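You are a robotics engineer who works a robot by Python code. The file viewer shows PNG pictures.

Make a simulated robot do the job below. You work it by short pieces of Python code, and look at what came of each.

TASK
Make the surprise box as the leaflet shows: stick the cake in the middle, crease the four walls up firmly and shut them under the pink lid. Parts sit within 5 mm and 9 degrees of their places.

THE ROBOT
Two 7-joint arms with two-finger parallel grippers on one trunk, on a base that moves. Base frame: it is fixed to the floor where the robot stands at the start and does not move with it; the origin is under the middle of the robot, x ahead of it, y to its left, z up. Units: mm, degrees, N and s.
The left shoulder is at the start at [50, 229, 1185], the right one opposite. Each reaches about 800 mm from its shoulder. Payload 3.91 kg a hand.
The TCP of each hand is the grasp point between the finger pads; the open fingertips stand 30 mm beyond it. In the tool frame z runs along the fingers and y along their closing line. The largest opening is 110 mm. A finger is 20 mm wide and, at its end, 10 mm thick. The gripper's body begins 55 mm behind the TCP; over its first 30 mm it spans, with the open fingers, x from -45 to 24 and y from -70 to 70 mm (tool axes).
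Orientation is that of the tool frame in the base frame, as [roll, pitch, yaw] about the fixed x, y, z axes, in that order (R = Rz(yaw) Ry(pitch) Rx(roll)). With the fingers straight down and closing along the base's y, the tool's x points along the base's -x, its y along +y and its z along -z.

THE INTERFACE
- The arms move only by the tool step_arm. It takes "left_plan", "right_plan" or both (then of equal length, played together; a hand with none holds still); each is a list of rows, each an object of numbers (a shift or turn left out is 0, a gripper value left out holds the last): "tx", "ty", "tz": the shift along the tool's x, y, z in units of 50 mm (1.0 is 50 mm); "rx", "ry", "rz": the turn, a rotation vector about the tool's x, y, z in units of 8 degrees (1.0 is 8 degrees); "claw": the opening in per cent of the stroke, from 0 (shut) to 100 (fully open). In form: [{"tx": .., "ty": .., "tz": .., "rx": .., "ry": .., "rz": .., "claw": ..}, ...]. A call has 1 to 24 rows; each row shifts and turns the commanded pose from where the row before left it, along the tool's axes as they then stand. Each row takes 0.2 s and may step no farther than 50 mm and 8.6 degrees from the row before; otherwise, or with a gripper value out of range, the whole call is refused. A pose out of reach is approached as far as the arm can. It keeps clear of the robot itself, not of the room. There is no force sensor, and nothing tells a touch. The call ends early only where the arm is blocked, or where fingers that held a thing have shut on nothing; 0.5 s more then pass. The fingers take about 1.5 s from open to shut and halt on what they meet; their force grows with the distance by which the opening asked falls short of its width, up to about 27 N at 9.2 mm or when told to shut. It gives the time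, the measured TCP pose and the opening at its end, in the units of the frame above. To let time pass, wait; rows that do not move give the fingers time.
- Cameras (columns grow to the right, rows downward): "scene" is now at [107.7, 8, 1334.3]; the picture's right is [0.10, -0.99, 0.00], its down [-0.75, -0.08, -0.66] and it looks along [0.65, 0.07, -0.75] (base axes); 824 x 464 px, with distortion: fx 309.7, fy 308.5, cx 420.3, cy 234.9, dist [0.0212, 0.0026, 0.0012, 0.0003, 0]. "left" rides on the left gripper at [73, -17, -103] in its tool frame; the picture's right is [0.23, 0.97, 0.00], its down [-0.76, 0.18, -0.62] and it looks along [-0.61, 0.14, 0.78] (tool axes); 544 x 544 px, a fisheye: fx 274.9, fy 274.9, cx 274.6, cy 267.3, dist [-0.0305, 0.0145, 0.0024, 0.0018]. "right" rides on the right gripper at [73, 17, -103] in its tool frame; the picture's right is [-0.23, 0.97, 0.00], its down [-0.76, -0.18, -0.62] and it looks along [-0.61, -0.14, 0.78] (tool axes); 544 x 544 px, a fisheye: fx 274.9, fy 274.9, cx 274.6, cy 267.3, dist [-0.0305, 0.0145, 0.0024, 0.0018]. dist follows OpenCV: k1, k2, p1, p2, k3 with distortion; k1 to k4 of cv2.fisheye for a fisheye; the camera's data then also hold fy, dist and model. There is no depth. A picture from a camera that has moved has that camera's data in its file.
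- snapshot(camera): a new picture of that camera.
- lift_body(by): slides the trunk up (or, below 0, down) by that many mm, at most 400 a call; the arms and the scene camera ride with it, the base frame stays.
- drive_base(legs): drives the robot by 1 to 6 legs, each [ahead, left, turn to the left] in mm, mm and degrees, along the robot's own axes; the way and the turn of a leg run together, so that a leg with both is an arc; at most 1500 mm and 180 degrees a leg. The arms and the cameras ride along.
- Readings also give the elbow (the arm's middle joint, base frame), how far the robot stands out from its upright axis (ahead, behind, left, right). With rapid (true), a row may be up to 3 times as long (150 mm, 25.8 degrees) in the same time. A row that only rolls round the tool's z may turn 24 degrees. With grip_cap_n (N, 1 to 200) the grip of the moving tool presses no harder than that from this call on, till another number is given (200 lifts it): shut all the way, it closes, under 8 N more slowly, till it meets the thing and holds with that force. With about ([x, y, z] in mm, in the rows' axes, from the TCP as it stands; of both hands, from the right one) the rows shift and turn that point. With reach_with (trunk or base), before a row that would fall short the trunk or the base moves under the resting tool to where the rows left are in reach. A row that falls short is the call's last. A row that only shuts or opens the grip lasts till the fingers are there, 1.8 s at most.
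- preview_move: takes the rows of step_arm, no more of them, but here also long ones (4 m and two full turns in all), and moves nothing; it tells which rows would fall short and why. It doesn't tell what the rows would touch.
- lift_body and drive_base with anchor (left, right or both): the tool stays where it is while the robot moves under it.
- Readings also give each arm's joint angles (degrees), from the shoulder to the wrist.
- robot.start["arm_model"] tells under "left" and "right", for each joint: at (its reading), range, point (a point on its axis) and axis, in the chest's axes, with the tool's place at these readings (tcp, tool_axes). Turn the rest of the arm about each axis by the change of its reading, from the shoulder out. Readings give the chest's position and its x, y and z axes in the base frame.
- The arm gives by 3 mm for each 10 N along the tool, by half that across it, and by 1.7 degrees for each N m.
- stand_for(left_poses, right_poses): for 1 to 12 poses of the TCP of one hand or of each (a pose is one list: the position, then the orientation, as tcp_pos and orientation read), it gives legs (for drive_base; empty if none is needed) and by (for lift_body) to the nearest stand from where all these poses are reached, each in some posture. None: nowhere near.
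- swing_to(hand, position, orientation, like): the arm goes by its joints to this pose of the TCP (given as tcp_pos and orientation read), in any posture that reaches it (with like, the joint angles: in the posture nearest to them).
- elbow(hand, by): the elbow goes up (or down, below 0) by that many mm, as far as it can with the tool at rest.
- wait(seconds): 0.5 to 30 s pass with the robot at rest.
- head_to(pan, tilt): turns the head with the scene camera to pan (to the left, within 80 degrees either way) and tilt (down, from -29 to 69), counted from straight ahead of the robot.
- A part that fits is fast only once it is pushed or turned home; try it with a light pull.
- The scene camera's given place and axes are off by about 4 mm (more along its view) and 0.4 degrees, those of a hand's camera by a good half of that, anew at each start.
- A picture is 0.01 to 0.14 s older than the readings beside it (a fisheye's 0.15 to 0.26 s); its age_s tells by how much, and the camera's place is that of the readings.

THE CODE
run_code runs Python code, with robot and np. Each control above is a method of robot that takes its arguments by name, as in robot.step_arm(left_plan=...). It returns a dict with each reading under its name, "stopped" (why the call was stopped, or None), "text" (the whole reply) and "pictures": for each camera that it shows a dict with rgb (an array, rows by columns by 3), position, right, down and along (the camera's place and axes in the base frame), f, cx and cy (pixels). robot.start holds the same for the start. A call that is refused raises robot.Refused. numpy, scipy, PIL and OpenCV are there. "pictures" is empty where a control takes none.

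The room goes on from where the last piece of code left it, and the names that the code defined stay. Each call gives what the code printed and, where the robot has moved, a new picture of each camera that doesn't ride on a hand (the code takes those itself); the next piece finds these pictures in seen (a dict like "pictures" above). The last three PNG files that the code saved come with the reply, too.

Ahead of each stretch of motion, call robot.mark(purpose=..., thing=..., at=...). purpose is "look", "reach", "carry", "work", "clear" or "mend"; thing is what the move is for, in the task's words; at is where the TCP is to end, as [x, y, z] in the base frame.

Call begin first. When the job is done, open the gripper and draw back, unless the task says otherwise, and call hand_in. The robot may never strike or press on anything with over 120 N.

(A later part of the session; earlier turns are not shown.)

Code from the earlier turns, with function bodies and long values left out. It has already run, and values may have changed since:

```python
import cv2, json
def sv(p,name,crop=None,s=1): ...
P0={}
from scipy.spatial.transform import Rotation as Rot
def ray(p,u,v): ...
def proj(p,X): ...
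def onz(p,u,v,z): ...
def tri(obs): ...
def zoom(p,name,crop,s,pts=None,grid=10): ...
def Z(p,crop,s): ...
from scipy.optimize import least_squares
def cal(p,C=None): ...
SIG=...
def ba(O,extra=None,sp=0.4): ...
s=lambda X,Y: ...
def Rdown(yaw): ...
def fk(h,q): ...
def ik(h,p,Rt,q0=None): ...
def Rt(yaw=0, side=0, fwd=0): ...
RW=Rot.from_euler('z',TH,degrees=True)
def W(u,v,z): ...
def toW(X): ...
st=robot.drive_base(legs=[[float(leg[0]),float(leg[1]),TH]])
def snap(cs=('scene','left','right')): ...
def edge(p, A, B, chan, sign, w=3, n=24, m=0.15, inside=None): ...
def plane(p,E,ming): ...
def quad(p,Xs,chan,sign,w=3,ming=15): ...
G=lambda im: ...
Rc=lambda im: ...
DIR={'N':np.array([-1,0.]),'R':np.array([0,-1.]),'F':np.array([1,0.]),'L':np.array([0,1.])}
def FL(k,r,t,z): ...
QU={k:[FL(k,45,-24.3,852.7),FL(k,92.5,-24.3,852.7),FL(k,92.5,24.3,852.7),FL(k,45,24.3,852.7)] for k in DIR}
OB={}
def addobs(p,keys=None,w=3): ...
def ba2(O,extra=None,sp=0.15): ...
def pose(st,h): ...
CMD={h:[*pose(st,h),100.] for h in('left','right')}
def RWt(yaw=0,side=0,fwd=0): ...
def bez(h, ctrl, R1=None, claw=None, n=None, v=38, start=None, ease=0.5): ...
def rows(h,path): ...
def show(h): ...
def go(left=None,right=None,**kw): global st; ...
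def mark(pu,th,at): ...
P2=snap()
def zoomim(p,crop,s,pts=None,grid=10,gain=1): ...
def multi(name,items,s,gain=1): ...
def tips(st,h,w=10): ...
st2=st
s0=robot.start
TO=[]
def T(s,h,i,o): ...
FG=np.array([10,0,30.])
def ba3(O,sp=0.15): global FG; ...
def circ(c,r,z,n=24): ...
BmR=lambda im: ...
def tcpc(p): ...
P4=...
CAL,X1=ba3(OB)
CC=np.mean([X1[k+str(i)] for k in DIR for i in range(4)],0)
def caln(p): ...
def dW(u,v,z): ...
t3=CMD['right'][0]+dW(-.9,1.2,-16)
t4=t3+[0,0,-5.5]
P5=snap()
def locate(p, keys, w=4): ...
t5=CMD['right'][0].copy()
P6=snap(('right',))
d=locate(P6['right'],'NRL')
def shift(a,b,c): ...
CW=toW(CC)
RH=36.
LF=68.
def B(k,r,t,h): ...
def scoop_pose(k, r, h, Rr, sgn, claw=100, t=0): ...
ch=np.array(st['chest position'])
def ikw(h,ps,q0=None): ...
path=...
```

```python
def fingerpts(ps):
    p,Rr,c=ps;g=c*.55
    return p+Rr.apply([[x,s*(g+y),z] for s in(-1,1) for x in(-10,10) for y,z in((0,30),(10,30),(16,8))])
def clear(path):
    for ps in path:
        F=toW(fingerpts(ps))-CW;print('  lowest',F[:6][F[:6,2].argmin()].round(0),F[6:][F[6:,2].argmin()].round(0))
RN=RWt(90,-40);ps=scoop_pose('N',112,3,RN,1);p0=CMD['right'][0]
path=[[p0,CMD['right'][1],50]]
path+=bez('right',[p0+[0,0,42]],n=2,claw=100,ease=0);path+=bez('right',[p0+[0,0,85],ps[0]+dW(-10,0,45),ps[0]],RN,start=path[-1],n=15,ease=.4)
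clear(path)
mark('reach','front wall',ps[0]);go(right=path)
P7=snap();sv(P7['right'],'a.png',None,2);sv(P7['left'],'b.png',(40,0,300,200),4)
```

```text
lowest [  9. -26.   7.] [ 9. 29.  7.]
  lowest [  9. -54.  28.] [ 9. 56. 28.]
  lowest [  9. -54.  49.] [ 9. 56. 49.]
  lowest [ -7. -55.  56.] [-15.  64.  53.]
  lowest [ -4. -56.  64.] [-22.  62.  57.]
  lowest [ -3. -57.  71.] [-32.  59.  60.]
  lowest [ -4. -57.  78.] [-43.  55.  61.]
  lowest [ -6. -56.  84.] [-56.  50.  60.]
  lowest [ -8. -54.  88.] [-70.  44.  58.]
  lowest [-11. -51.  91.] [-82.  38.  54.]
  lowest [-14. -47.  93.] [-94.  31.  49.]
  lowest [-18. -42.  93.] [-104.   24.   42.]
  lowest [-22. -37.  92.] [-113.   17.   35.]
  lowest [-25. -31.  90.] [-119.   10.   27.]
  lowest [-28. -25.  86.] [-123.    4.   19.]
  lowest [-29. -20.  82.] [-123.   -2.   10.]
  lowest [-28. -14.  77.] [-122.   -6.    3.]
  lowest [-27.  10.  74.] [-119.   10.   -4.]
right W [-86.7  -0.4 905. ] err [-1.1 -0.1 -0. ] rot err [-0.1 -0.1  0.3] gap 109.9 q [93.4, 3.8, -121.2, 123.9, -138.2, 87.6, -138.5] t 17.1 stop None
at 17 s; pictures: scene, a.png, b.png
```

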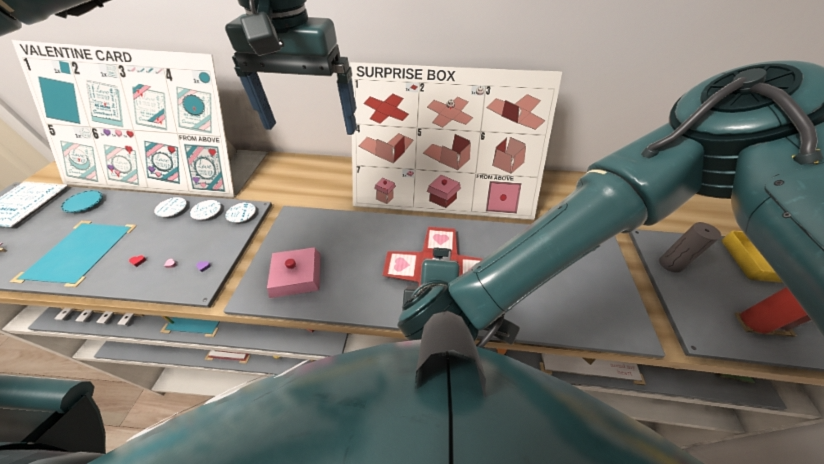

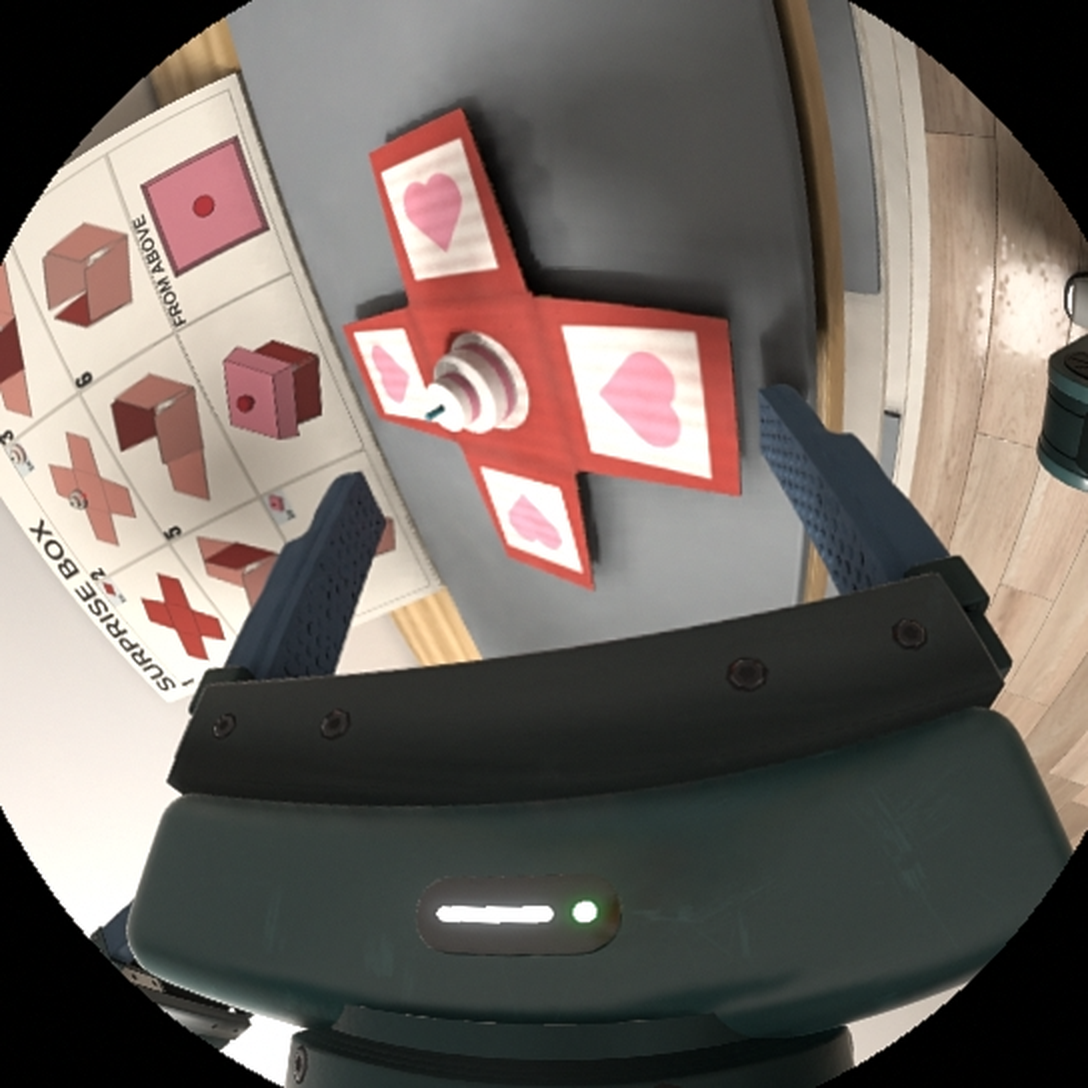

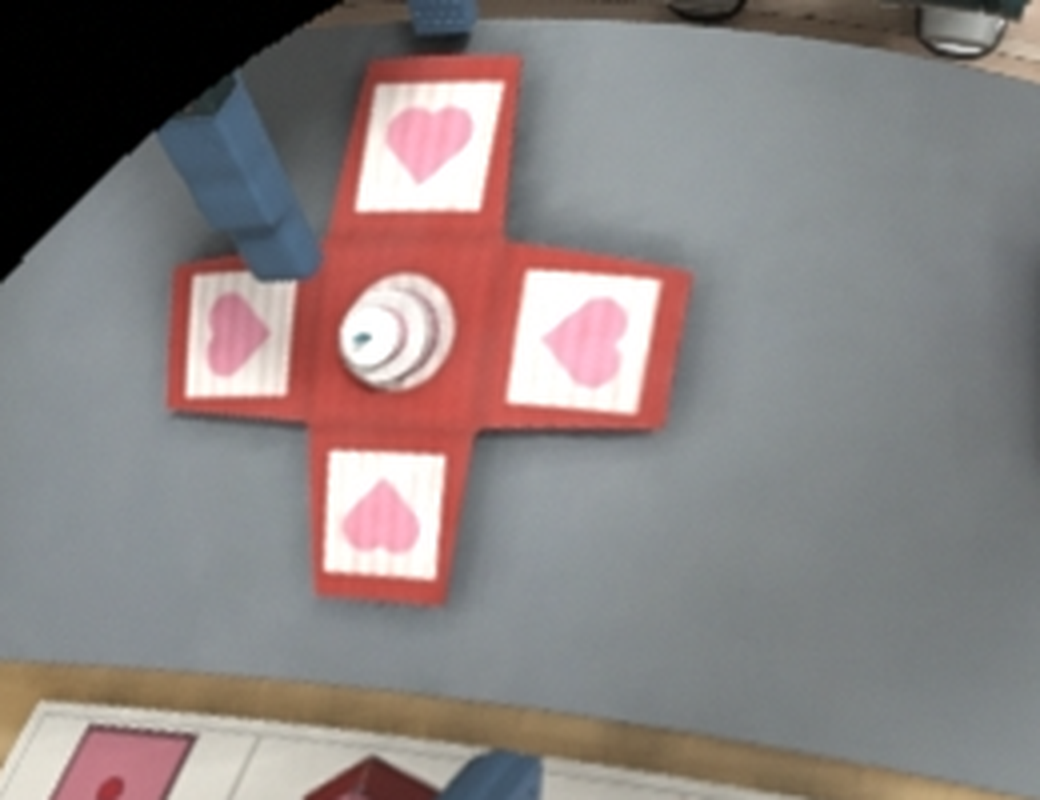

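```python
st7=st
addobs(P7['right'],'NRL',w=5);addobs(P5['right'],'NRL',w=5)
import inspect
def ba3(O,sp=0.15):
    global FG
    ks=[k for k in O if len(O[k])>1];cs=list(SIG);pics={id(p):p for k in ks for p,_,_ in O[k]};ids=list(pics)
    by={i:[(j,u,v) for j,k in enumerate(ks) for p,u,v in O[k] if id(p)==i] for i in ids}
    n=len(ids);x0=np.concatenate([CAL[c] for c in cs]+[FG,np.zeros(6*n)]+[tri([(cal(p),u,v) for p,u,v in O[k]])[0] for k in ks])
    NS=np.array([[.2,.2,.2,.03,.03,.03] if pics[i]['cam']=='scene' else [.9,.9,.9,.1,.1,.1] for i in ids])
    def f(x):
        C={c:x[6*i:6*i+6] for i,c in enumerate(cs)};g=x[18:21];N=x[21:21+6*n].reshape(-1,6);X=x[21+6*n:].reshape(-1,3)
        r=[C[c]/SIG[c] for c in cs]+[(g-[10,0,30])/[1,1,1.5],(N/NS).ravel()]
        for a,i in enumerate(ids):
            p=pics[i];b=np.array(by[i]);q=cal(p,{p['cam']:C[p['cam']]+N[a]})
            r.append(((proj(q,X[b[:,0].astype(int)])-b[:,1:])/sp).ravel())
        for s,h,i,p,u,v in TO:
            o,Rr=pose(s,h)
            if p['cam']==h: o=p['position']-Rr.apply([73,17 if h=='right' else -17,-103])
            Xt=o+Rr.apply([g[0]*(1-2*(i%2)),(s[h+'_finger_gap']/2+g[1])*(-1 if i<2 else 1),g[2]])
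            r.append((proj(cal(p,C),Xt)[0]-[u,v])/(1.2 if p['cam']=='scene' else 0.7))
        return np.concatenate(r)
    s=least_squares(f,x0,loss='soft_l1',f_scale=2);x=s.x;FG=x[18:21]
    print('rms',np.sqrt(np.mean(s.fun[21+6*n:]**2)),'noise',np.sqrt(np.mean(s.fun[21:21+6*n]**2)),'tips',np.sqrt(np.mean(s.fun[-2*len(TO):]**2)),'FG',FG)
    sd=np.sqrt(np.diag(np.linalg.inv(s.jac.T@s.jac)));print('sd cal',sd[:21],'sd pt',sd[21+6*n:24+6*n])
    for a,i in enumerate(ids): pics[i]['noise']=x[21+6*a:27+6*a]
    return {c:x[6*i:6*i+6] for i,c in enumerate(cs)},dict(zip(ks,x[21+6*n:].reshape(-1,3)))
CAL,X1=ba3(OB);print(CAL)
for k in DIR: QU[k]=[X1[k+str(i)] for i in range(4)]
QU['lid']=[X1['lid'+str(i)] for i in range(4)]
CC=np.mean([X1[k+str(i)] for k in DIR for i in range(4)],0);CW=toW(CC);print('centre',CW,'cake',toW(X1['cake']))
for k in DIR: print(k,(toW(QU[k])-CW).round(1).tolist())
locate(P7['right'],'NRL');locate(P7['left'],'NFL')
TIPUV={h:[(u,v) for s_,hh,i,p,u,v in TO if p is P0[h]] for h in('left','right')}
a=Z(caln(P7['left']),(40,0),4)
for i,o in((2,a(417,36)),(3,a(474,33))):
    x,e=tri([o,(caln(P7['right']),*TIPUV['right'][i])]);print('tip tri',toW(x)-CW,e)
def tipnow(p,sg):
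    h=p['cam'];q=caln(p);_,Rr=pose(st,h);c=cal(p)
    A=lambda q:np.stack([q['right'],q['down'],q['along']],1)
    X=tcpc(p)+Rr.apply([0,sg*(st[h+'_finger_gap']/2+FG[1]),FG[2]])
    return toW(q['position']+A(q)@A(c).T@(X-c['position']))-CW
print('tip model',tipnow(P7['right'],1))
multi('a.png',[(P7['right'],(340,140,440,260)),(P7['left'],(125,0,180,40),None,12)],8,1.3)
```

```text
right N [[0.3, 1.1], [0.7, 0.6], [0.4, 0.1], [-0.2, 0.9]]
right R [[-0.6, 0.9], [-1.1, 1.7], [-1.0, 2.0], [-0.7, 1.7]]
right L [[-0.2, 1.2], [0.3, 1.6], [1.0, 1.5], [0.5, 1.0]]
right N [[1.1, -3.1], [1.1, -3.4], [0.2, -3.5], [0.3, -2.8]]
right R [[-0.3, -1.9], [-0.7, -1.6], [-0.5, -1.0], [-0.1, -1.2]]
right L [[1.4, -1.8], [1.6, -1.9], [1.7, -2.3], [1.6, -2.5]]
rms 0.6209597615896514 noise 0.7358639219435922 tips 0.5147708748717136 FG [ 9.74  0.83 29.44]
sd cal [0.89 1.1  1.04 0.1  0.09 0.08 0.4  0.68 1.02 0.12 0.11 0.09 0.26 0.61 0.96 0.09 0.08 0.08 0.15 0.28 0.95] sd pt [0.54 0.39 1.11]
{'scene': array([ 2.81,  3.42, -3.41, -0.41,  0.45, -0.02]), 'left': array([ 1.68,  2.03, -2.66,  0.05,  0.35,  0.16]), 'right': array([-1.86, -2.73,  3.3 ,  0.18, -0.28,  0.09])}
centre [  2.82  -0.05 843.83] cake [  35.38 -296.93  854.76]
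N [[-45.9, 24.7, 0.1], [-94.2, 24.8, -0.2], [-94.1, -24.4, -0.1], [-45.8, -24.5, -0.1]]
R [[-24.5, -45.9, -0.1], [-24.5, -94.3, -0.2], [24.5, -94.4, -0.2], [24.4, -46.0, -0.0]]
F [[45.9, -24.6, -0.1], [94.2, -24.8, -0.1], [94.2, 24.4, 0.1], [45.8, 24.7, -0.0]]
L [[24.7, 45.9, 0.1], [24.5, 94.1, 0.5], [-24.5, 94.3, 0.3], [-24.6, 46.0, 0.2]]
locate 12 rms 1.19 shift [-0.08  0.08  0.04]
locate 12 rms 0.56 shift [0.52 0.73 0.17]
tip tri [-112.15  -10.5     1.87] [0.5, 0.5]
tip tri [-112.42    9.93    0.67] [0.2, 0.2]
tip model [-113.01   -1.2     3.43]
at 17 s; pictures: a.png
```

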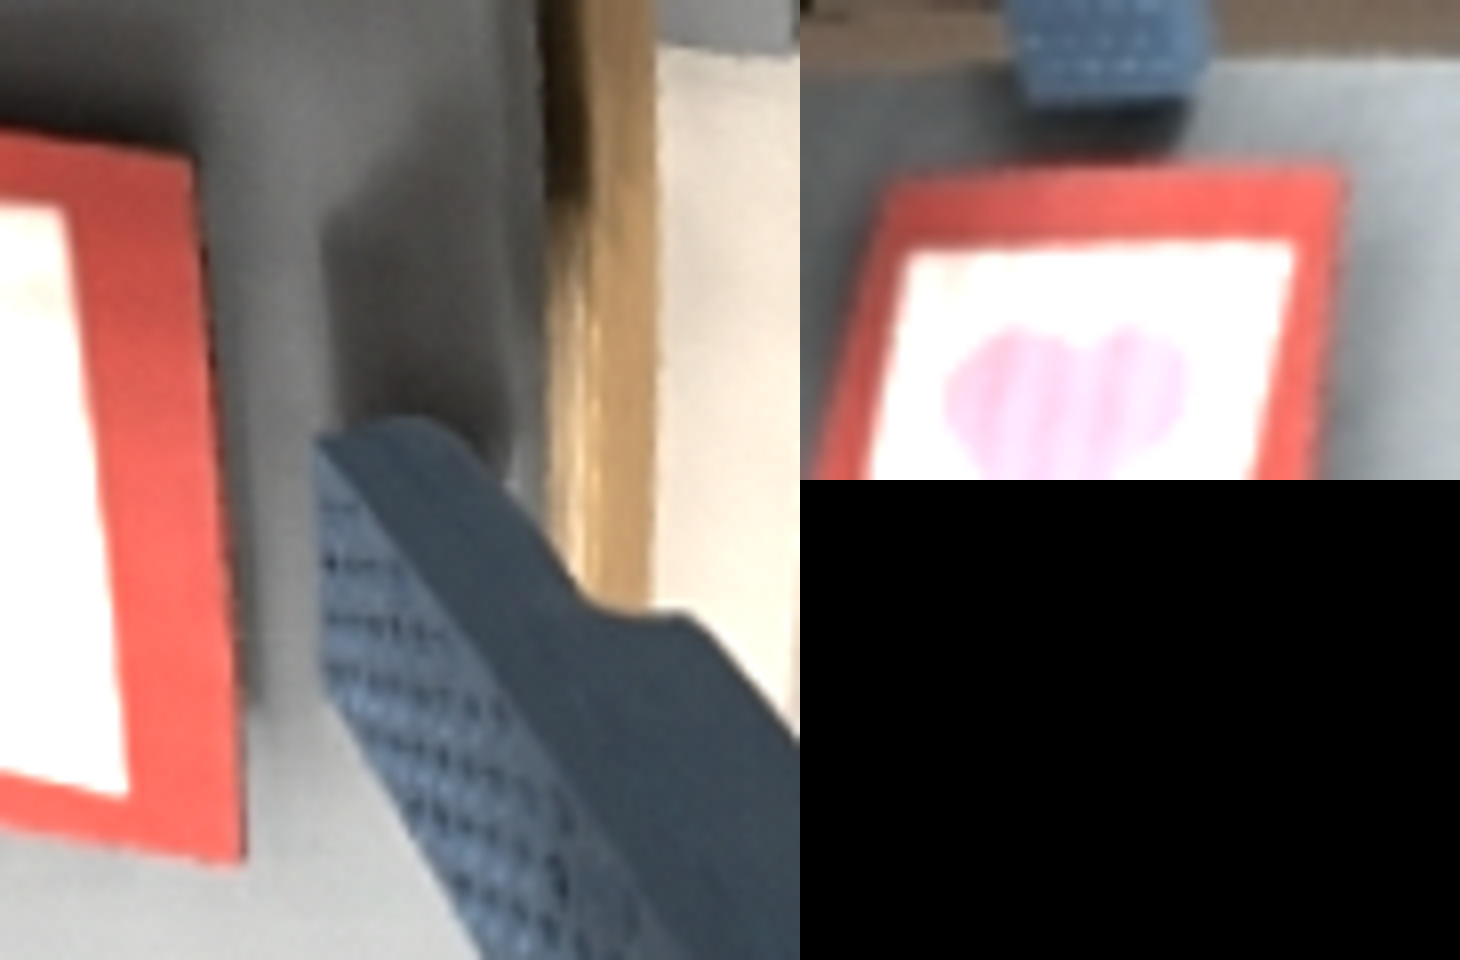

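```python
def tip_at(phi,a,d0=4.3,rho=58.):
    f=np.radians(phi);n=np.array([np.sin(f),-np.cos(f)]);e=np.array([np.cos(f),np.sin(f)]);H=np.array([RH,-1.])
    if phi>=90-a: return H+rho*e+n
    d=np.interp(phi,[55-a,90-a],[d0,LF-rho]);A=np.radians(a)
    return H+LF*e+n+d*np.array([-np.sin(A),-np.cos(A)])
class Sc:
    def __init__(s,h,k,a,rh): s.h,s.k,s.a=h,k,a;s.R=CMD[h][1];s.c=CMD[h][2];s.off=CMD[h][0]-B(k,rh[0],rh[2] if len(rh)>2 else 0,rh[1])
    def at(s,r,h,t=0): return [B(s.k,r,t,h)+s.off,s.R,s.c]
    def phi(s,f,**kw): return s.at(*tip_at(f,s.a,**kw))
sN=Sc('right','N',40,(112.6,2.6))
print(tip_at(0,40))
path=[sN.at(109,-3),sN.at(105.5,-5.3),sN.at(102.8,-5.3),sN.phi(0),sN.phi(2),sN.phi(7),sN.phi(15),sN.phi(25),sN.phi(35)]
mark('work','front wall',sN.phi(105)[0]);go(right=path)
P8=snap()
def wallpts(k,phi,white=False):
    f=np.radians(phi);Lr=((9.8,-24.6),(58.2,-24.6),(58.2,24.6),(9.8,24.6)) if white else ((0,-35),(68,-28.6),(68,28.6),(0,35))
    return [B(k,RH+l*np.cos(f)-np.sin(f),t,-1+l*np.sin(f)+np.cos(f)) for l,t in Lr]
multi('a.png',[(P8['right'],(130,20,450,300),wallpts('N',35),3),(P8['left'],(70,0,230,160),wallpts('N',35),5)],4)
```

```text
[101.24  -5.29]
right W [-60.7  -0.8 934.3] err [-0.3 -0.5  0.5] rot err [-0.1  0.1  0.1] gap 109.9 q [97.2, 7.0, -117.7, 122.6, -134.2, 85.0, -144.1] t 19.6 stop None
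at 20 s; pictures: scene, a.png
```

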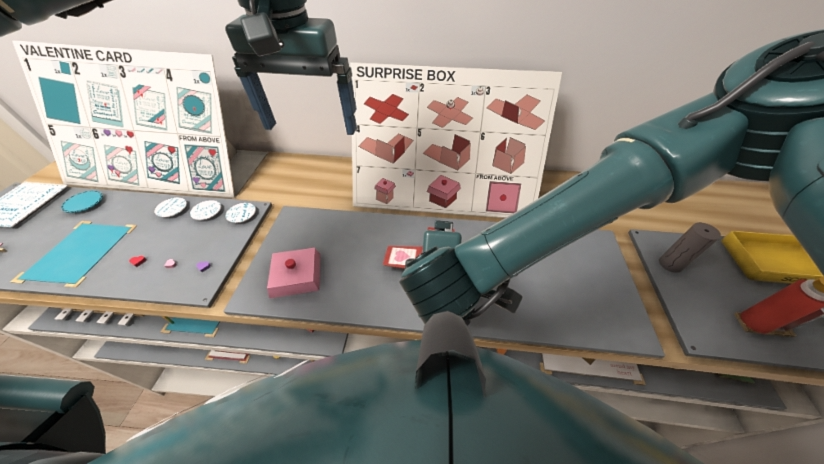

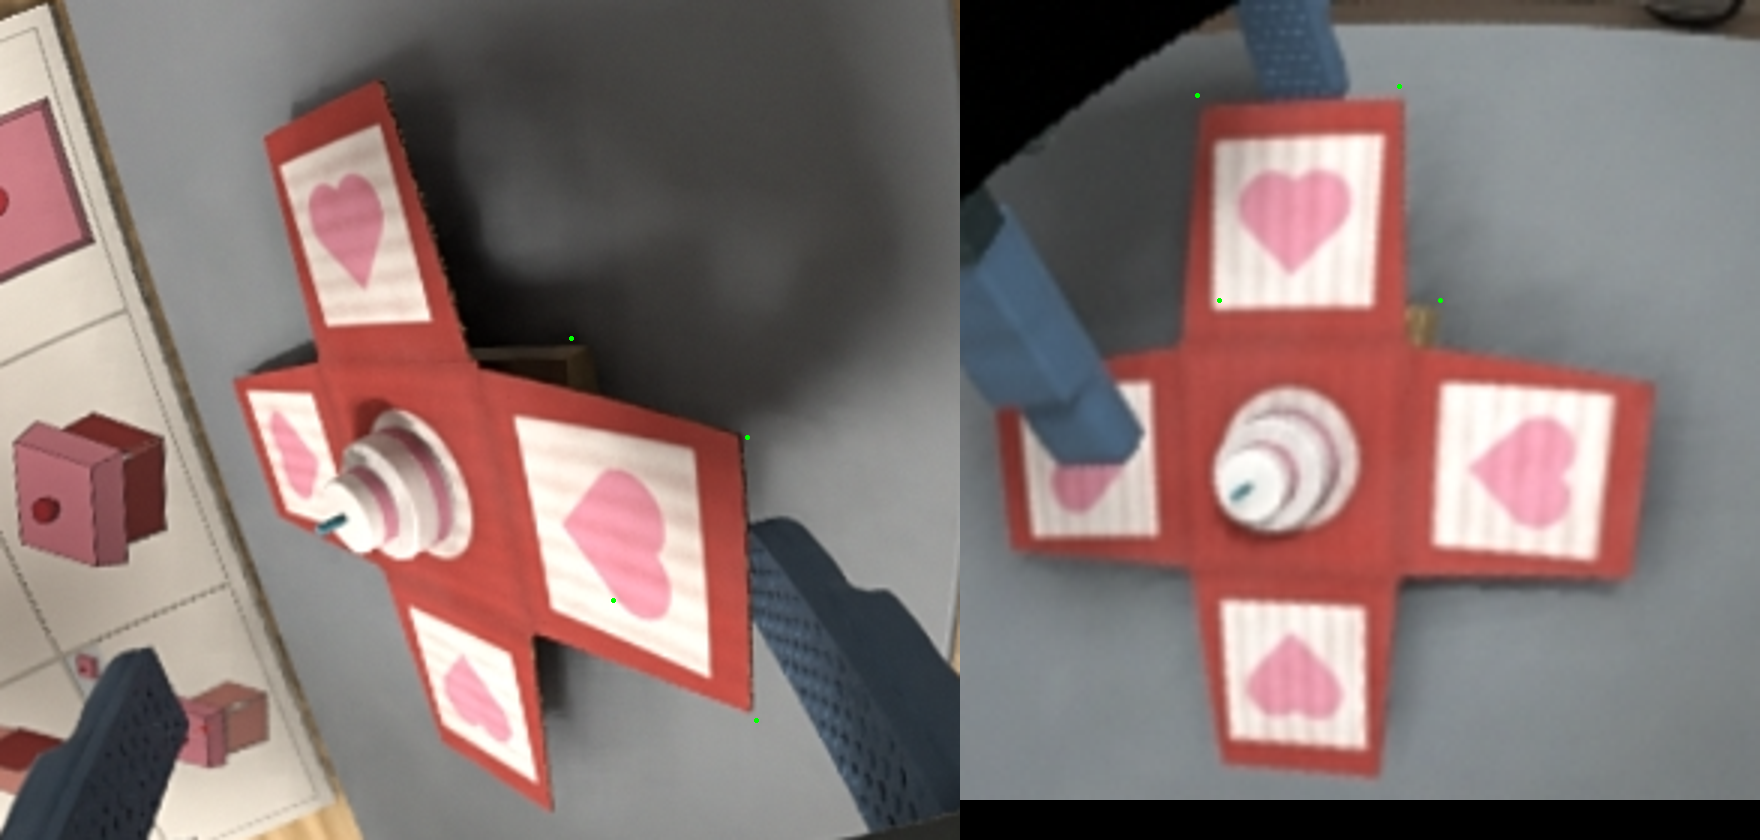

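```python
st8=st
multi('a.png',[(P8['right'],(270,110,350,180),None,12),(P8['left'],(145,50,180,85),None,16)],4,2.2)
multi('b.png',[(P8['left'],(145,50,180,85),None,24)],4,1)
a=Z(cal(P8['right']),(130,20),3);b=Z(cal(P8['left']),(70,0),5)
for n,o in {'N-':[a(741,434),b(1203-960,103)],'N+':[a(751,711),b(1404-960,99)],'cN-':[a(478,365),b(1182-960,348)],'cN+':[a(534,634),b(1407-960,346)],'Ln':[a(552,810),b(1657-960,382)],'Lf':[a(443,742),b(1631-960,578)],'F-':[a(235,378),b(1223-960,764)],'Rf':[a(264,135),b(1012-960,549)],'candle':[a(344,518),b(1249-960,486)]}.items():
    x,e=tri(o);print(n,(toW(x)-CW).round(1),e)
for z in(-2,-12): print(z,'stand',toW(onz(*a(570,347),CC[2]+z))-CW,toW(onz(*a(588,346),CC[2]+z))-CW,toW(onz(*b(1440-960,307),CC[2]+z))-CW)
print('mat shift in pull',shift(P5['right'],P6['right'],(0,270,70,370)),shift(P5['right'],P6['right'],(490,260,540,340)))
```

```text
N- [-89.3 -28.1  36.5] [0.2, 0.2]
N+ [-88.5  29.2  35.6] [0.2, 0.2]
cN- [-21.6 -34.4  18.3] [0.7, 0.7]
cN+ [-22.1  36.   19.7] [0.8, 0.8]
Ln [-16.  104.3  17.6] [0.6, 0.6]
Lf [ 39.8 104.5   5.6] [0.0, 0.0]
F- [113.7 -27.9 -11.3] [0.2, 0.2]
Rf [  40.2 -103.1    5.1] [0.2, 0.2]
candle [17.9  0.3 34.7] [0.2, 0.2]
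-2 stand [-33.35 -32.42  -2.  ] [-38.23 -32.63  -2.  ] [-33.6   34.52  -2.  ]
-12 stand [-26.74 -29.85 -12.  ] [-31.92 -30.08 -12.  ] [-34.    30.57 -12.  ]
mat shift in pull [ 0.01 -0.02] [0.02 0.04]
at 20 s; pictures: a.png, b.png
```

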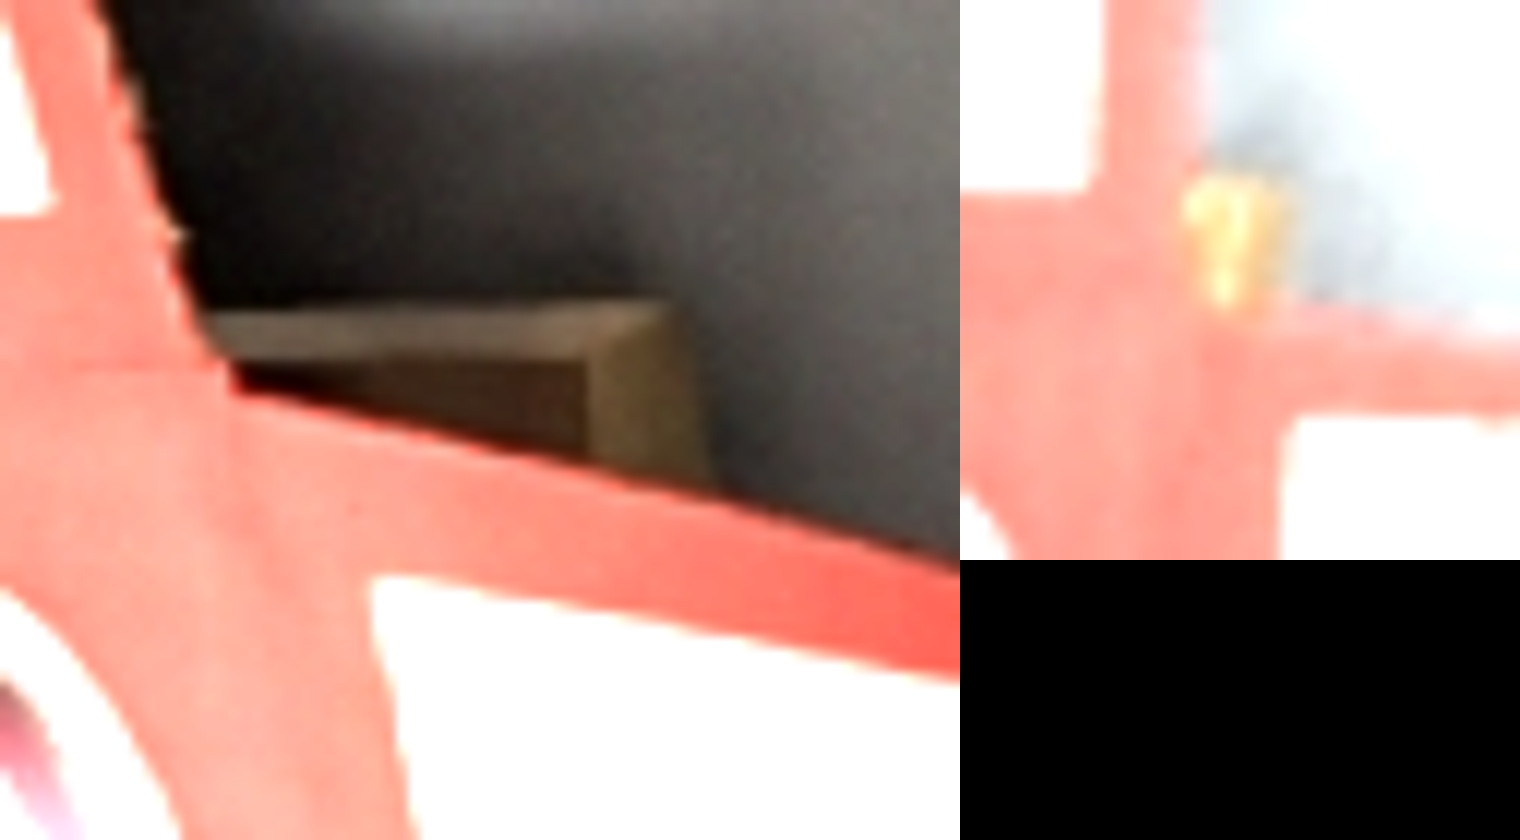

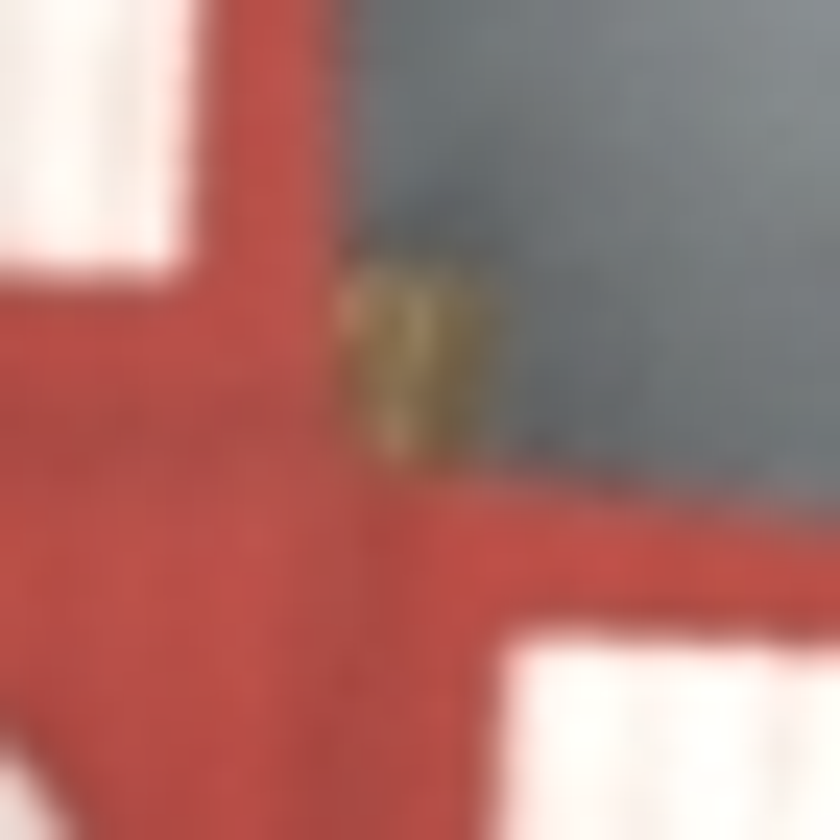

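```python
import itertools
def boxes(h,ps):
    p,Rr,c=ps;g=c*.55;I=Rot.identity();sy=1 if h=='right' else -1
    def bx(lo,hi): lo,hi=np.array(lo,float),np.array(hi,float);return (p+Rr.apply((lo+hi)/2),Rr,abs(hi-lo)/2)
    o={}
    for s_ in(-1,1):
        o['tip%d'%s_]=bx((-10,s_*g,8),(10,s_*(g+10),30));o['fin%d'%s_]=bx((-10,s_*g,-45),(10,s_*(g+16),8));o['root%d'%s_]=bx((-13,s_*g,-75),(13,s_*(g+17),-45))
    o['body']=bx((-45,-62,-85),(24,62,-55));o['teal']=bx((-48,-60,-135),(36,60,-85));o['wrist']=bx((-42,-42,-235),(42,42,-135))
    al=np.array([-.61,-.14*sy,.78]);ri=np.array([-.23*sy,.97,0]);Rc_=Rot.from_matrix(np.stack([ri,np.cross(al,ri),al],1))
    o['cam']=(p+Rr.apply(np.array([73,17*sy,-103])-al*15),Rr*Rc_,np.array([18,18,20.]))
    return o
def bpts(b,step=4):
    c,Rr,e=b;ax=[np.linspace(-x,x,max(2,int(2*x/step)+1)) for x in e];g=np.stack(np.meshgrid(*ax),-1).reshape(-1,3)
    return c+Rr.apply(g[(abs(abs(g)-e)<1e-6).sum(1)>=2])
def sd(b,X):
    d=abs(b[1].inv().apply(X-b[0]))-b[2];return (np.linalg.norm(np.clip(d,0,None),axis=1)+np.minimum(d.max(1),0)).min()
def handgap(pl,pr):
    A,Bx=boxes('left',pl),boxes('right',pr);PA={k:bpts(v) for k,v in A.items()};PB={k:bpts(v) for k,v in Bx.items()}
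    return min((round(min(sd(A[a],PB[b]),sd(Bx[b],PA[a])),1),a,b) for a in A for b in Bx)
def wallcloud(k,phi):
    f=np.radians(phi);return np.array([B(k,RH+l*np.cos(f),t*(35-l*.094),-1+l*np.sin(f)) for l in np.linspace(0,68,35) for t in np.linspace(-1,1,35)])
def wallgap(h,ps,k,phi):
    X=wallcloud(k,phi);return min((round(sd(b,X),1),n) for n,b in boxes(h,ps).items())
ov=lambda h,s_:np.concatenate([bpts(b,8) for b in boxes(h,[*pose(s_,h),s_[h+'_finger_gap']/1.1]).values()])
multi('a.png',[(P0['scene'],(200,0,380,150),ov('left',s0),5),(P2['scene'],(570,110,740,265),ov('right',st2),5)],5)
def cakegrip(yaw,lean,c=None,beyond=4.5,claw=29.3):
    c=CC if c is None else c;Rr=RWt(yaw,0,-lean);z=Rr.apply([0,0,1]);hz=z*[1,1,0];hz/=np.linalg.norm(hz)
    return [c+hz*beyond+[0,0,2.8+10*np.sin(np.radians(lean))]-z*30,Rr,claw]
for yaw,lean in((45,30),(45,40),(45,50),(55,40),(55,50)):
    pl=cakegrip(yaw,lean);print(yaw,lean,*ikw('left',pl),'N115',wallgap('left',pl,'N',115),'R115',wallgap('left',pl,'R',115))
    for k,Rr,sg in(('N',RN,1),('R',RWt(0,40),-1)):
        print('   ',k,[handgap(pl,scoop_pose(k,*tip_at(f,40),Rr,sg,c)) for f,c in((0,100),(0,30),(90,0),(115,0),(115,25))])
```

```text
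45 30 [ 77.  18. -97.  73. -68.  72. -87.] 0.0 [343. 306. -69.] N115 (np.float64(-3.1), 'fin1') R115 (np.float64(-3.1), 'fin-1')
    N [(np.float64(17.4), 'fin1', 'tip-1'), (np.float64(40.9), 'tip1', 'tip-1'), (np.float64(25.2), 'fin1', 'tip-1'), (np.float64(5.1), 'cam', 'body'), (np.float64(-3.4), 'cam', 'body')]
    R [(np.float64(17.4), 'fin-1', 'tip1'), (np.float64(40.9), 'tip-1', 'tip1'), (np.float64(4.6), 'cam', 'body'), (np.float64(-12.8), 'cam', 'body'), (np.float64(-13.7), 'cam', 'body')]
45 40 [ 74.  18. -94.  65. -60.  76. -96.] 0.0 [339. 305. -86.] N115 (np.float64(-0.3), 'fin1') R115 (np.float64(-0.3), 'fin-1')
    N [(np.float64(25.9), 'fin1', 'tip-1'), (np.float64(41.1), 'tip1', 'tip-1'), (np.float64(31.4), 'fin1', 'tip-1'), (np.float64(14.8), 'fin1', 'tip1'), (np.float64(13.7), 'cam', 'body')]
    R [(np.float64(25.9), 'fin-1', 'tip1'), (np.float64(41.1), 'tip-1', 'tip1'), (np.float64(23.7), 'cam', 'body'), (np.float64(0.4), 'cam', 'body'), (np.float64(-8.2), 'cam', 'body')]
45 50 [  70.   16.  -90.   56.  -53.   82. -104.] 0.0 [ 334.  295. -106.] N115 (np.float64(1.1), 'tip1') R115 (np.float64(1.1), 'tip-1')
    N [(np.float64(31.9), 'fin1', 'tip-1'), (np.float64(41.6), 'tip1', 'tip-1'), (np.float64(34.6), 'fin1', 'tip1'), (np.float64(18.1), 'fin1', 'tip1'), (np.float64(18.1), 'fin1', 'tip1')]
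    R [(np.float64(31.9), 'fin-1', 'tip1'), (np.float64(41.6), 'tip-1', 'tip1'), (np.float64(34.6), 'fin-1', 'tip-1'), (np.float64(18.1), 'fin-1', 'tip-1'), (np.float64(11.9), 'cam', 'body')]
55 40 [ 74.  23. -95.  73. -60.  68. -86.] 0.0 [332. 330. -84.] N115 (np.float64(-3.0), 'fin1') R115 (np.float64(3.1), 'tip-1')
    N [(np.float64(23.4), 'fin1', 'tip-1'), (np.float64(39.8), 'tip1', 'tip-1'), (np.float64(27.0), 'fin1', 'tip-1'), (np.float64(12.0), 'fin1', 'tip1'), (np.float64(12.0), 'fin1', 'tip1')]
    R [(np.float64(27.8), 'fin-1', 'tip1'), (np.float64(43.4), 'tip-1', 'tip1'), (np.float64(30.1), 'cam', 'body'), (np.float64(5.8), 'cam', 'body'), (np.float64(-3.5), 'cam', 'body')]
55 50 [ 69.  22. -91.  66. -52.  72. -95.] 0.0 [ 325.  328. -104.] N115 (np.float64(-1.1), 'fin1') R115 (np.float64(2.9), 'tip-1')
    N [(np.float64(29.8), 'fin1', 'tip-1'), (np.float64(40.1), 'tip1', 'tip-1'), (np.float64(30.5), 'fin1', 'tip1'), (np.float64(15.7), 'fin1', 'tip1'), (np.float64(15.7), 'fin1', 'tip1')]
    R [(np.float64(33.9), 'fin-1', 'tip1'), (np.float64(44.2), 'tip-1', 'tip1'), (np.float64(37.9), 'tip-1', 'tip-1'), (np.float64(20.3), 'tip-1', 'tip-1'), (np.float64(19.3), 'cam', 'body')]
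at 20 s; pictures: a.png
```

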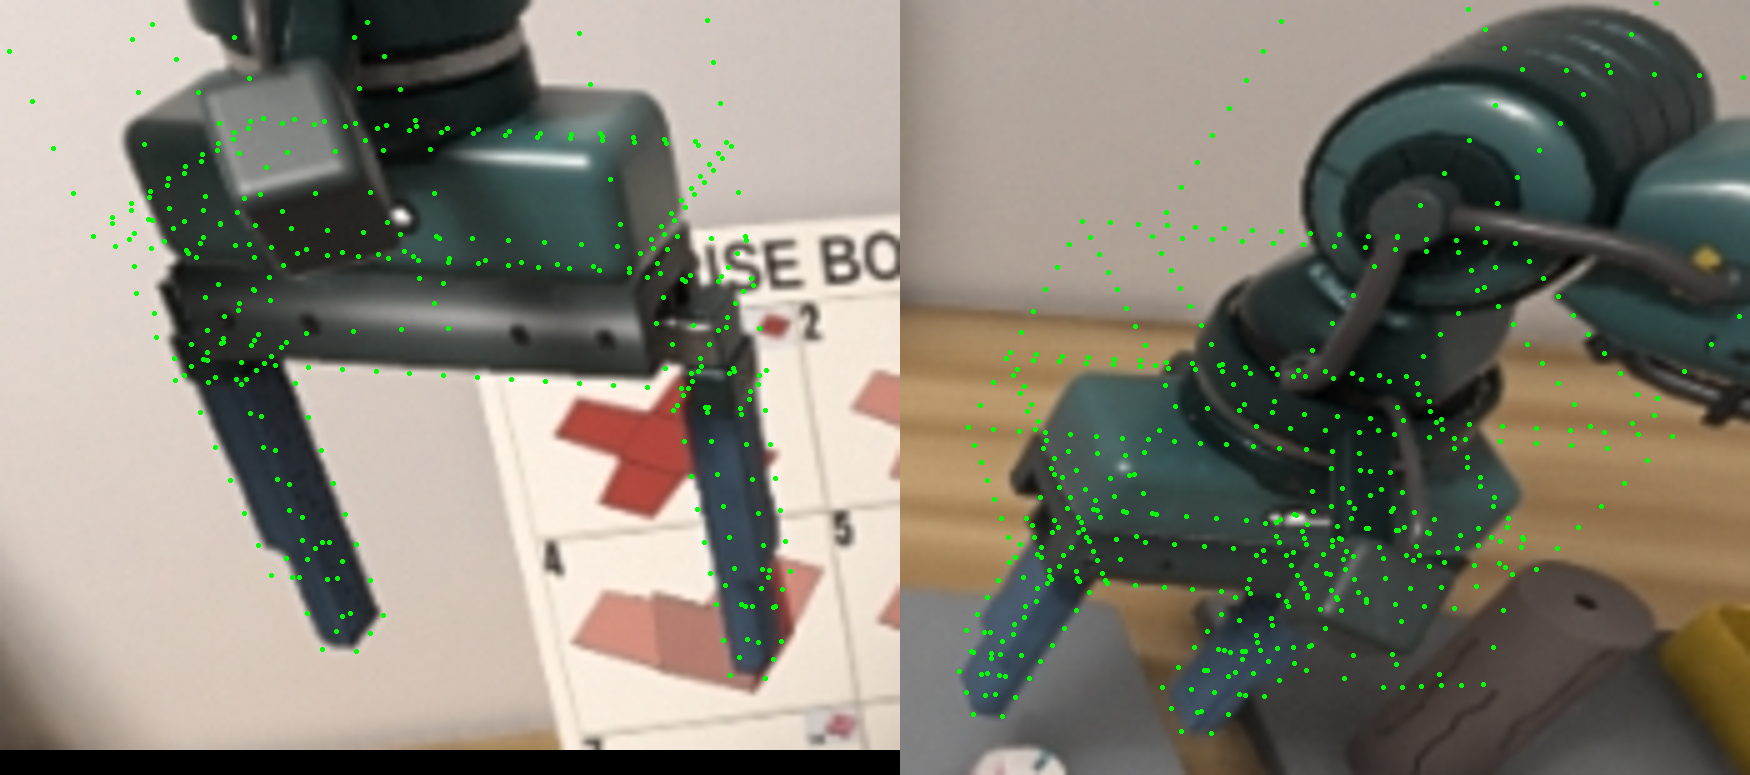

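```python
YL,LL=48,52
pg=cakegrip(YL,LL,CC+dW(10.5,0,0),claw=52);pre=pg[0]-pg[1].apply([0,0,30])+[0,0,8]
pl=bez('left',[pre+dW(20,45,70),pre],pg[1],52,n=13)
pr=[sN.at(*x) for x in((87.7,29),(88.4,24.5),(89.2,19),(90,13),(90.6,7),(90.9,2),(91,-2),(91,-5),(93,-5.3),(98,-5.3),(103,-5.3),(105.5,-5.3))];pr.append(pr[-1])
print([handgap(a,b)[0] for a,b in zip(pl,pr)])
print(robot.preview_move(left_plan=rows('left',pl+[pg,cakegrip(YL,LL)]),right_plan=rows('right',pr+[pr[-1]]*2))['text'])
mark('mend','surprise box card',pre);go(left=pl,right=pr)
P9=snap();sv(P9['left'],'a.png',None,2);sv(P9['right'],'b.png',None,2)
```

```text
[np.float64(162.7), np.float64(152.3), np.float64(140.9), np.float64(129.5), np.float64(119.3), np.float64(106.3), np.float64(88.5), np.float64(72.9), np.float64(59.9), np.float64(52.4), np.float64(42.7), np.float64(35.6), np.float64(33.2)]
every row is in reach
left W [ 41.3  30.9 899.1] err [-0.6 -0.9 -0.4] rot err [ 0.2 -0.1  0. ] gap 57.7 q [71.6, 16.8, -88.3, 52.1, -50.2, 85.9, -104.1] t 22.6 stop None
right W [-79.2  -1.5 897.5] err [-0.8 -1.2  0.4] rot err [-0.1  0.1  0.1] gap 109.9 q [92.6, 4.1, -122.1, 122.1, -139.4, 86.1, -139.2] t 22.6 stop None
at 23 s; pictures: scene, a.png, b.png
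```

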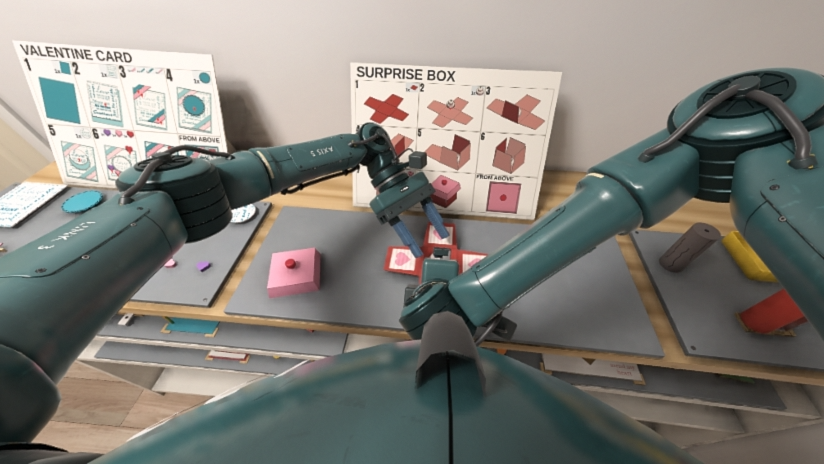

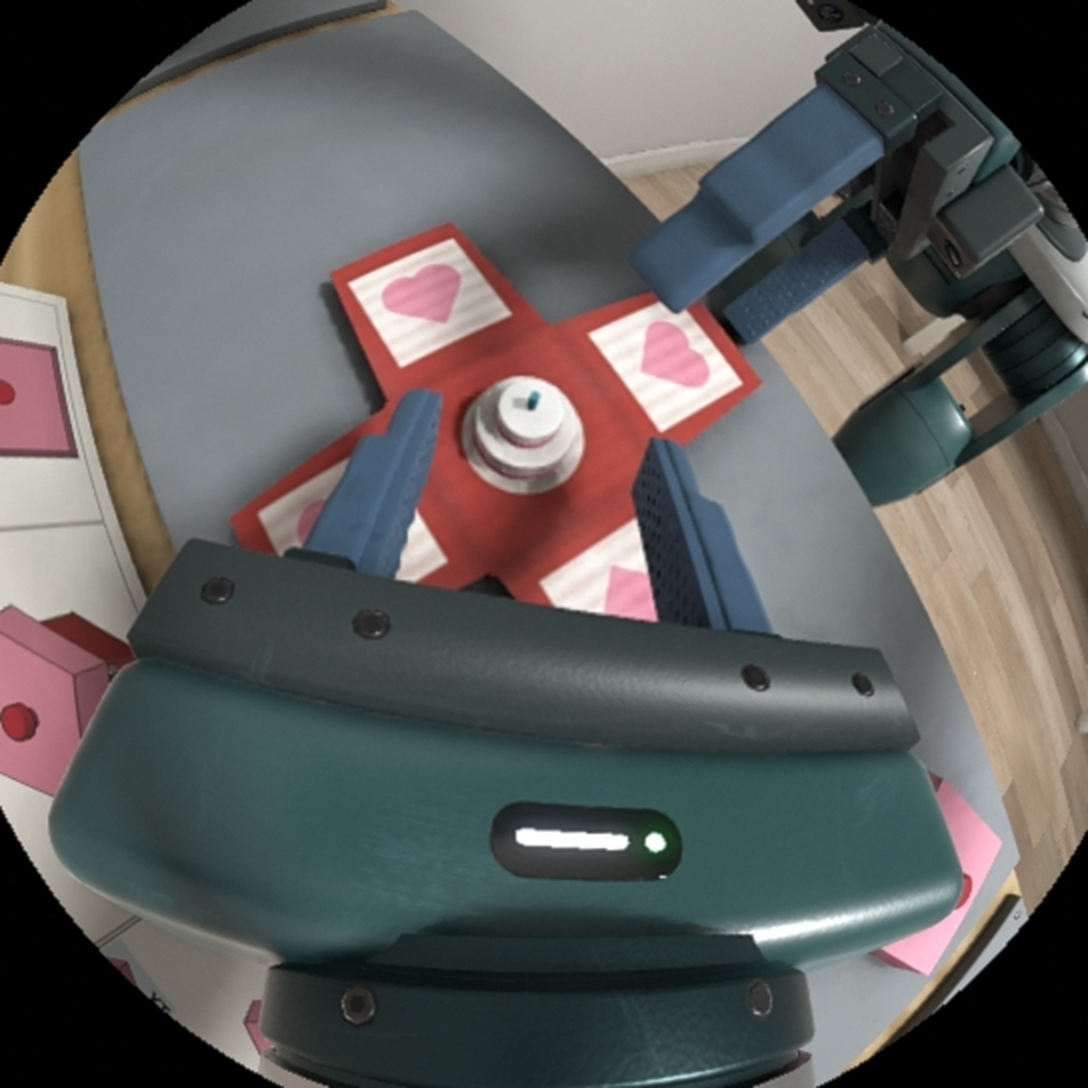

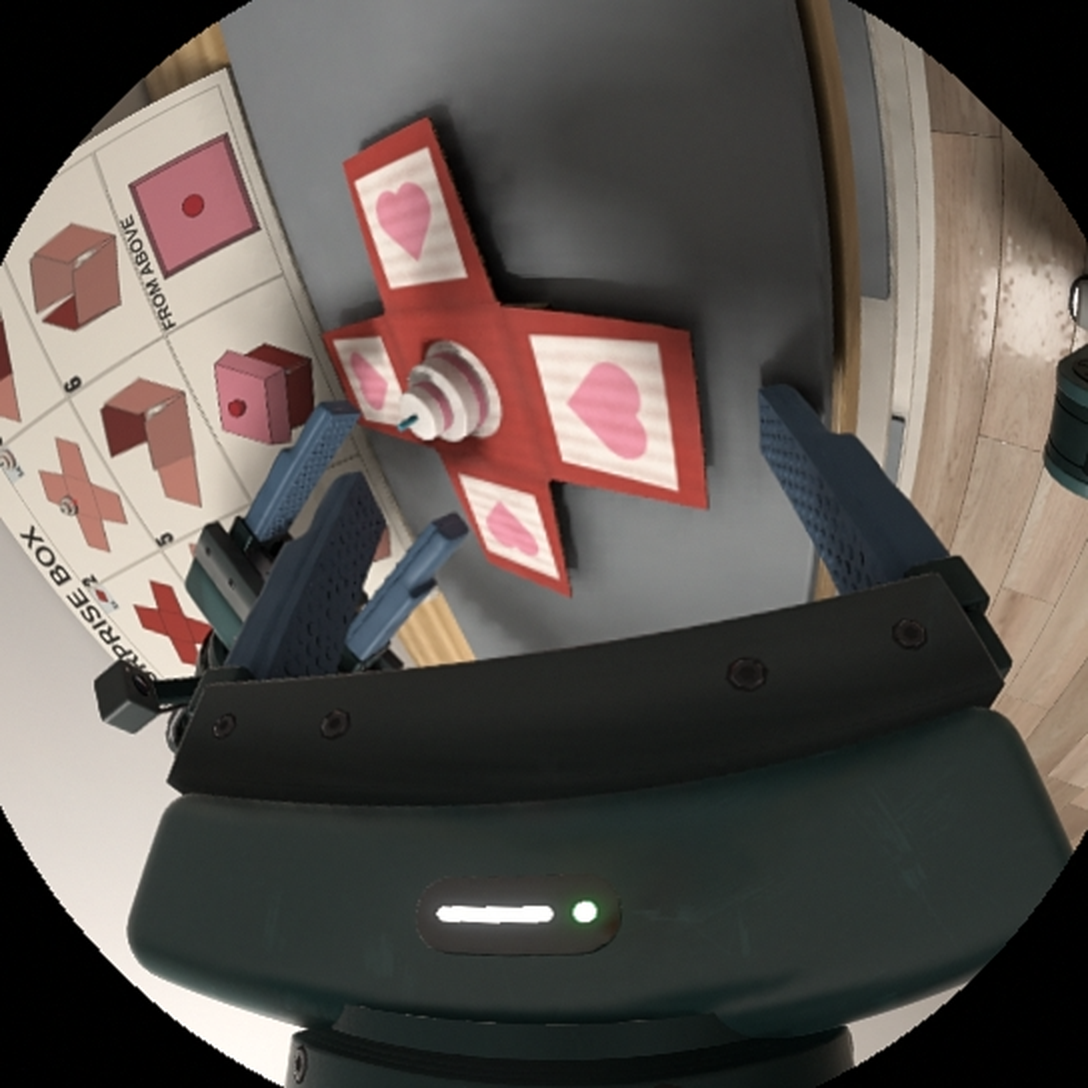

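```python
def cardpts(k,phi,Lr,x):
    f=np.radians(phi);d=DIR[k];e=np.array([-d[1],d[0]])
    P=np.array([[*(d*(RH+l*np.cos(f)-.7*np.sin(f))+e*t),-.7+l*np.sin(f)+.7*np.cos(f)] for l,t in Lr])
    return CC+RW.apply(Rot.from_rotvec(np.radians(x[3:6])).apply(P)+x[:3])
WH=((9.85,-24.6),(58.2,-24.6),(58.2,24.6),(9.85,24.6));RED=((0,-35),(68,-28.6),(68,28.6),(0,35))
def fitcard(p,keys,x0,phis=None,w=4,free=''):
    phis=dict(phis or {k:0 for k in DIR});x=np.r_[x0,[phis[k] for k in free]].astype(float)
    for it in range(2):
        ph={**phis,**dict(zip(free,x[6:]))}
        ob=[(k,i,o[1:]) for k in keys for i,o in enumerate(quad(p,cardpts(k,ph[k],WH,x),G,1,w if it==0 else 2,ming=20)) if o]
        q=cal(p)
        def f(x):
            ph={**phis,**dict(zip(free,x[6:]))}
            return np.r_[np.concatenate([(proj(q,cardpts(k,ph[k],WH,x)[i])[0]-uv)/.2 for k,i,uv in ob]),x[3:5]/1.]
        r=least_squares(f,x);x=r.x
    print(p['cam'],len(ob),'pts rms',np.sqrt(np.mean(r.fun**2)).round(2),'card',x.round(2));return x
x0=np.array([11,0,0,0,0,0.])
xs=fitcard(P9['scene'],'LF',x0);xr=fitcard(P9['right'],'NRL',x0);xl=fitcard(P9['left'],'NR',x0)
print('left tcp cam',toW(tcpc(P9['left']))-CW,'cmd',toW(CMD['left'][0])-CW);print('right tcp cam',toW(tcpc(P9['right']))-CW,'cmd',toW(CMD['right'][0])-CW)
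c=CC+dW(*xl[:3]);multi('a.png',[(P9['left'],(190,170,350,280),circ(c,10,c[2]+23)+list(tips(st,'left')),6),(P9['right'],(140,170,260,290),tips(st,'left'),6)],6,1.2)
```

```text
scene 6 pts rms 0.98 card [13.77  0.28 -0.41  0.54  0.02  0.47]
right 6 pts rms 0.29 card [14.71  1.67  2.14 -0.1  -0.19 -0.1 ]
left 8 pts rms 0.67 card [11.99 -1.97  1.42  0.27  0.4   0.01]
left tcp cam [37.63 30.26 54.92] cmd [39.13 31.79 55.62]
right tcp cam [-81.26   0.53  54.63] cmd [-81.27  -0.21  53.28]
at 23 s; pictures: a.png
```

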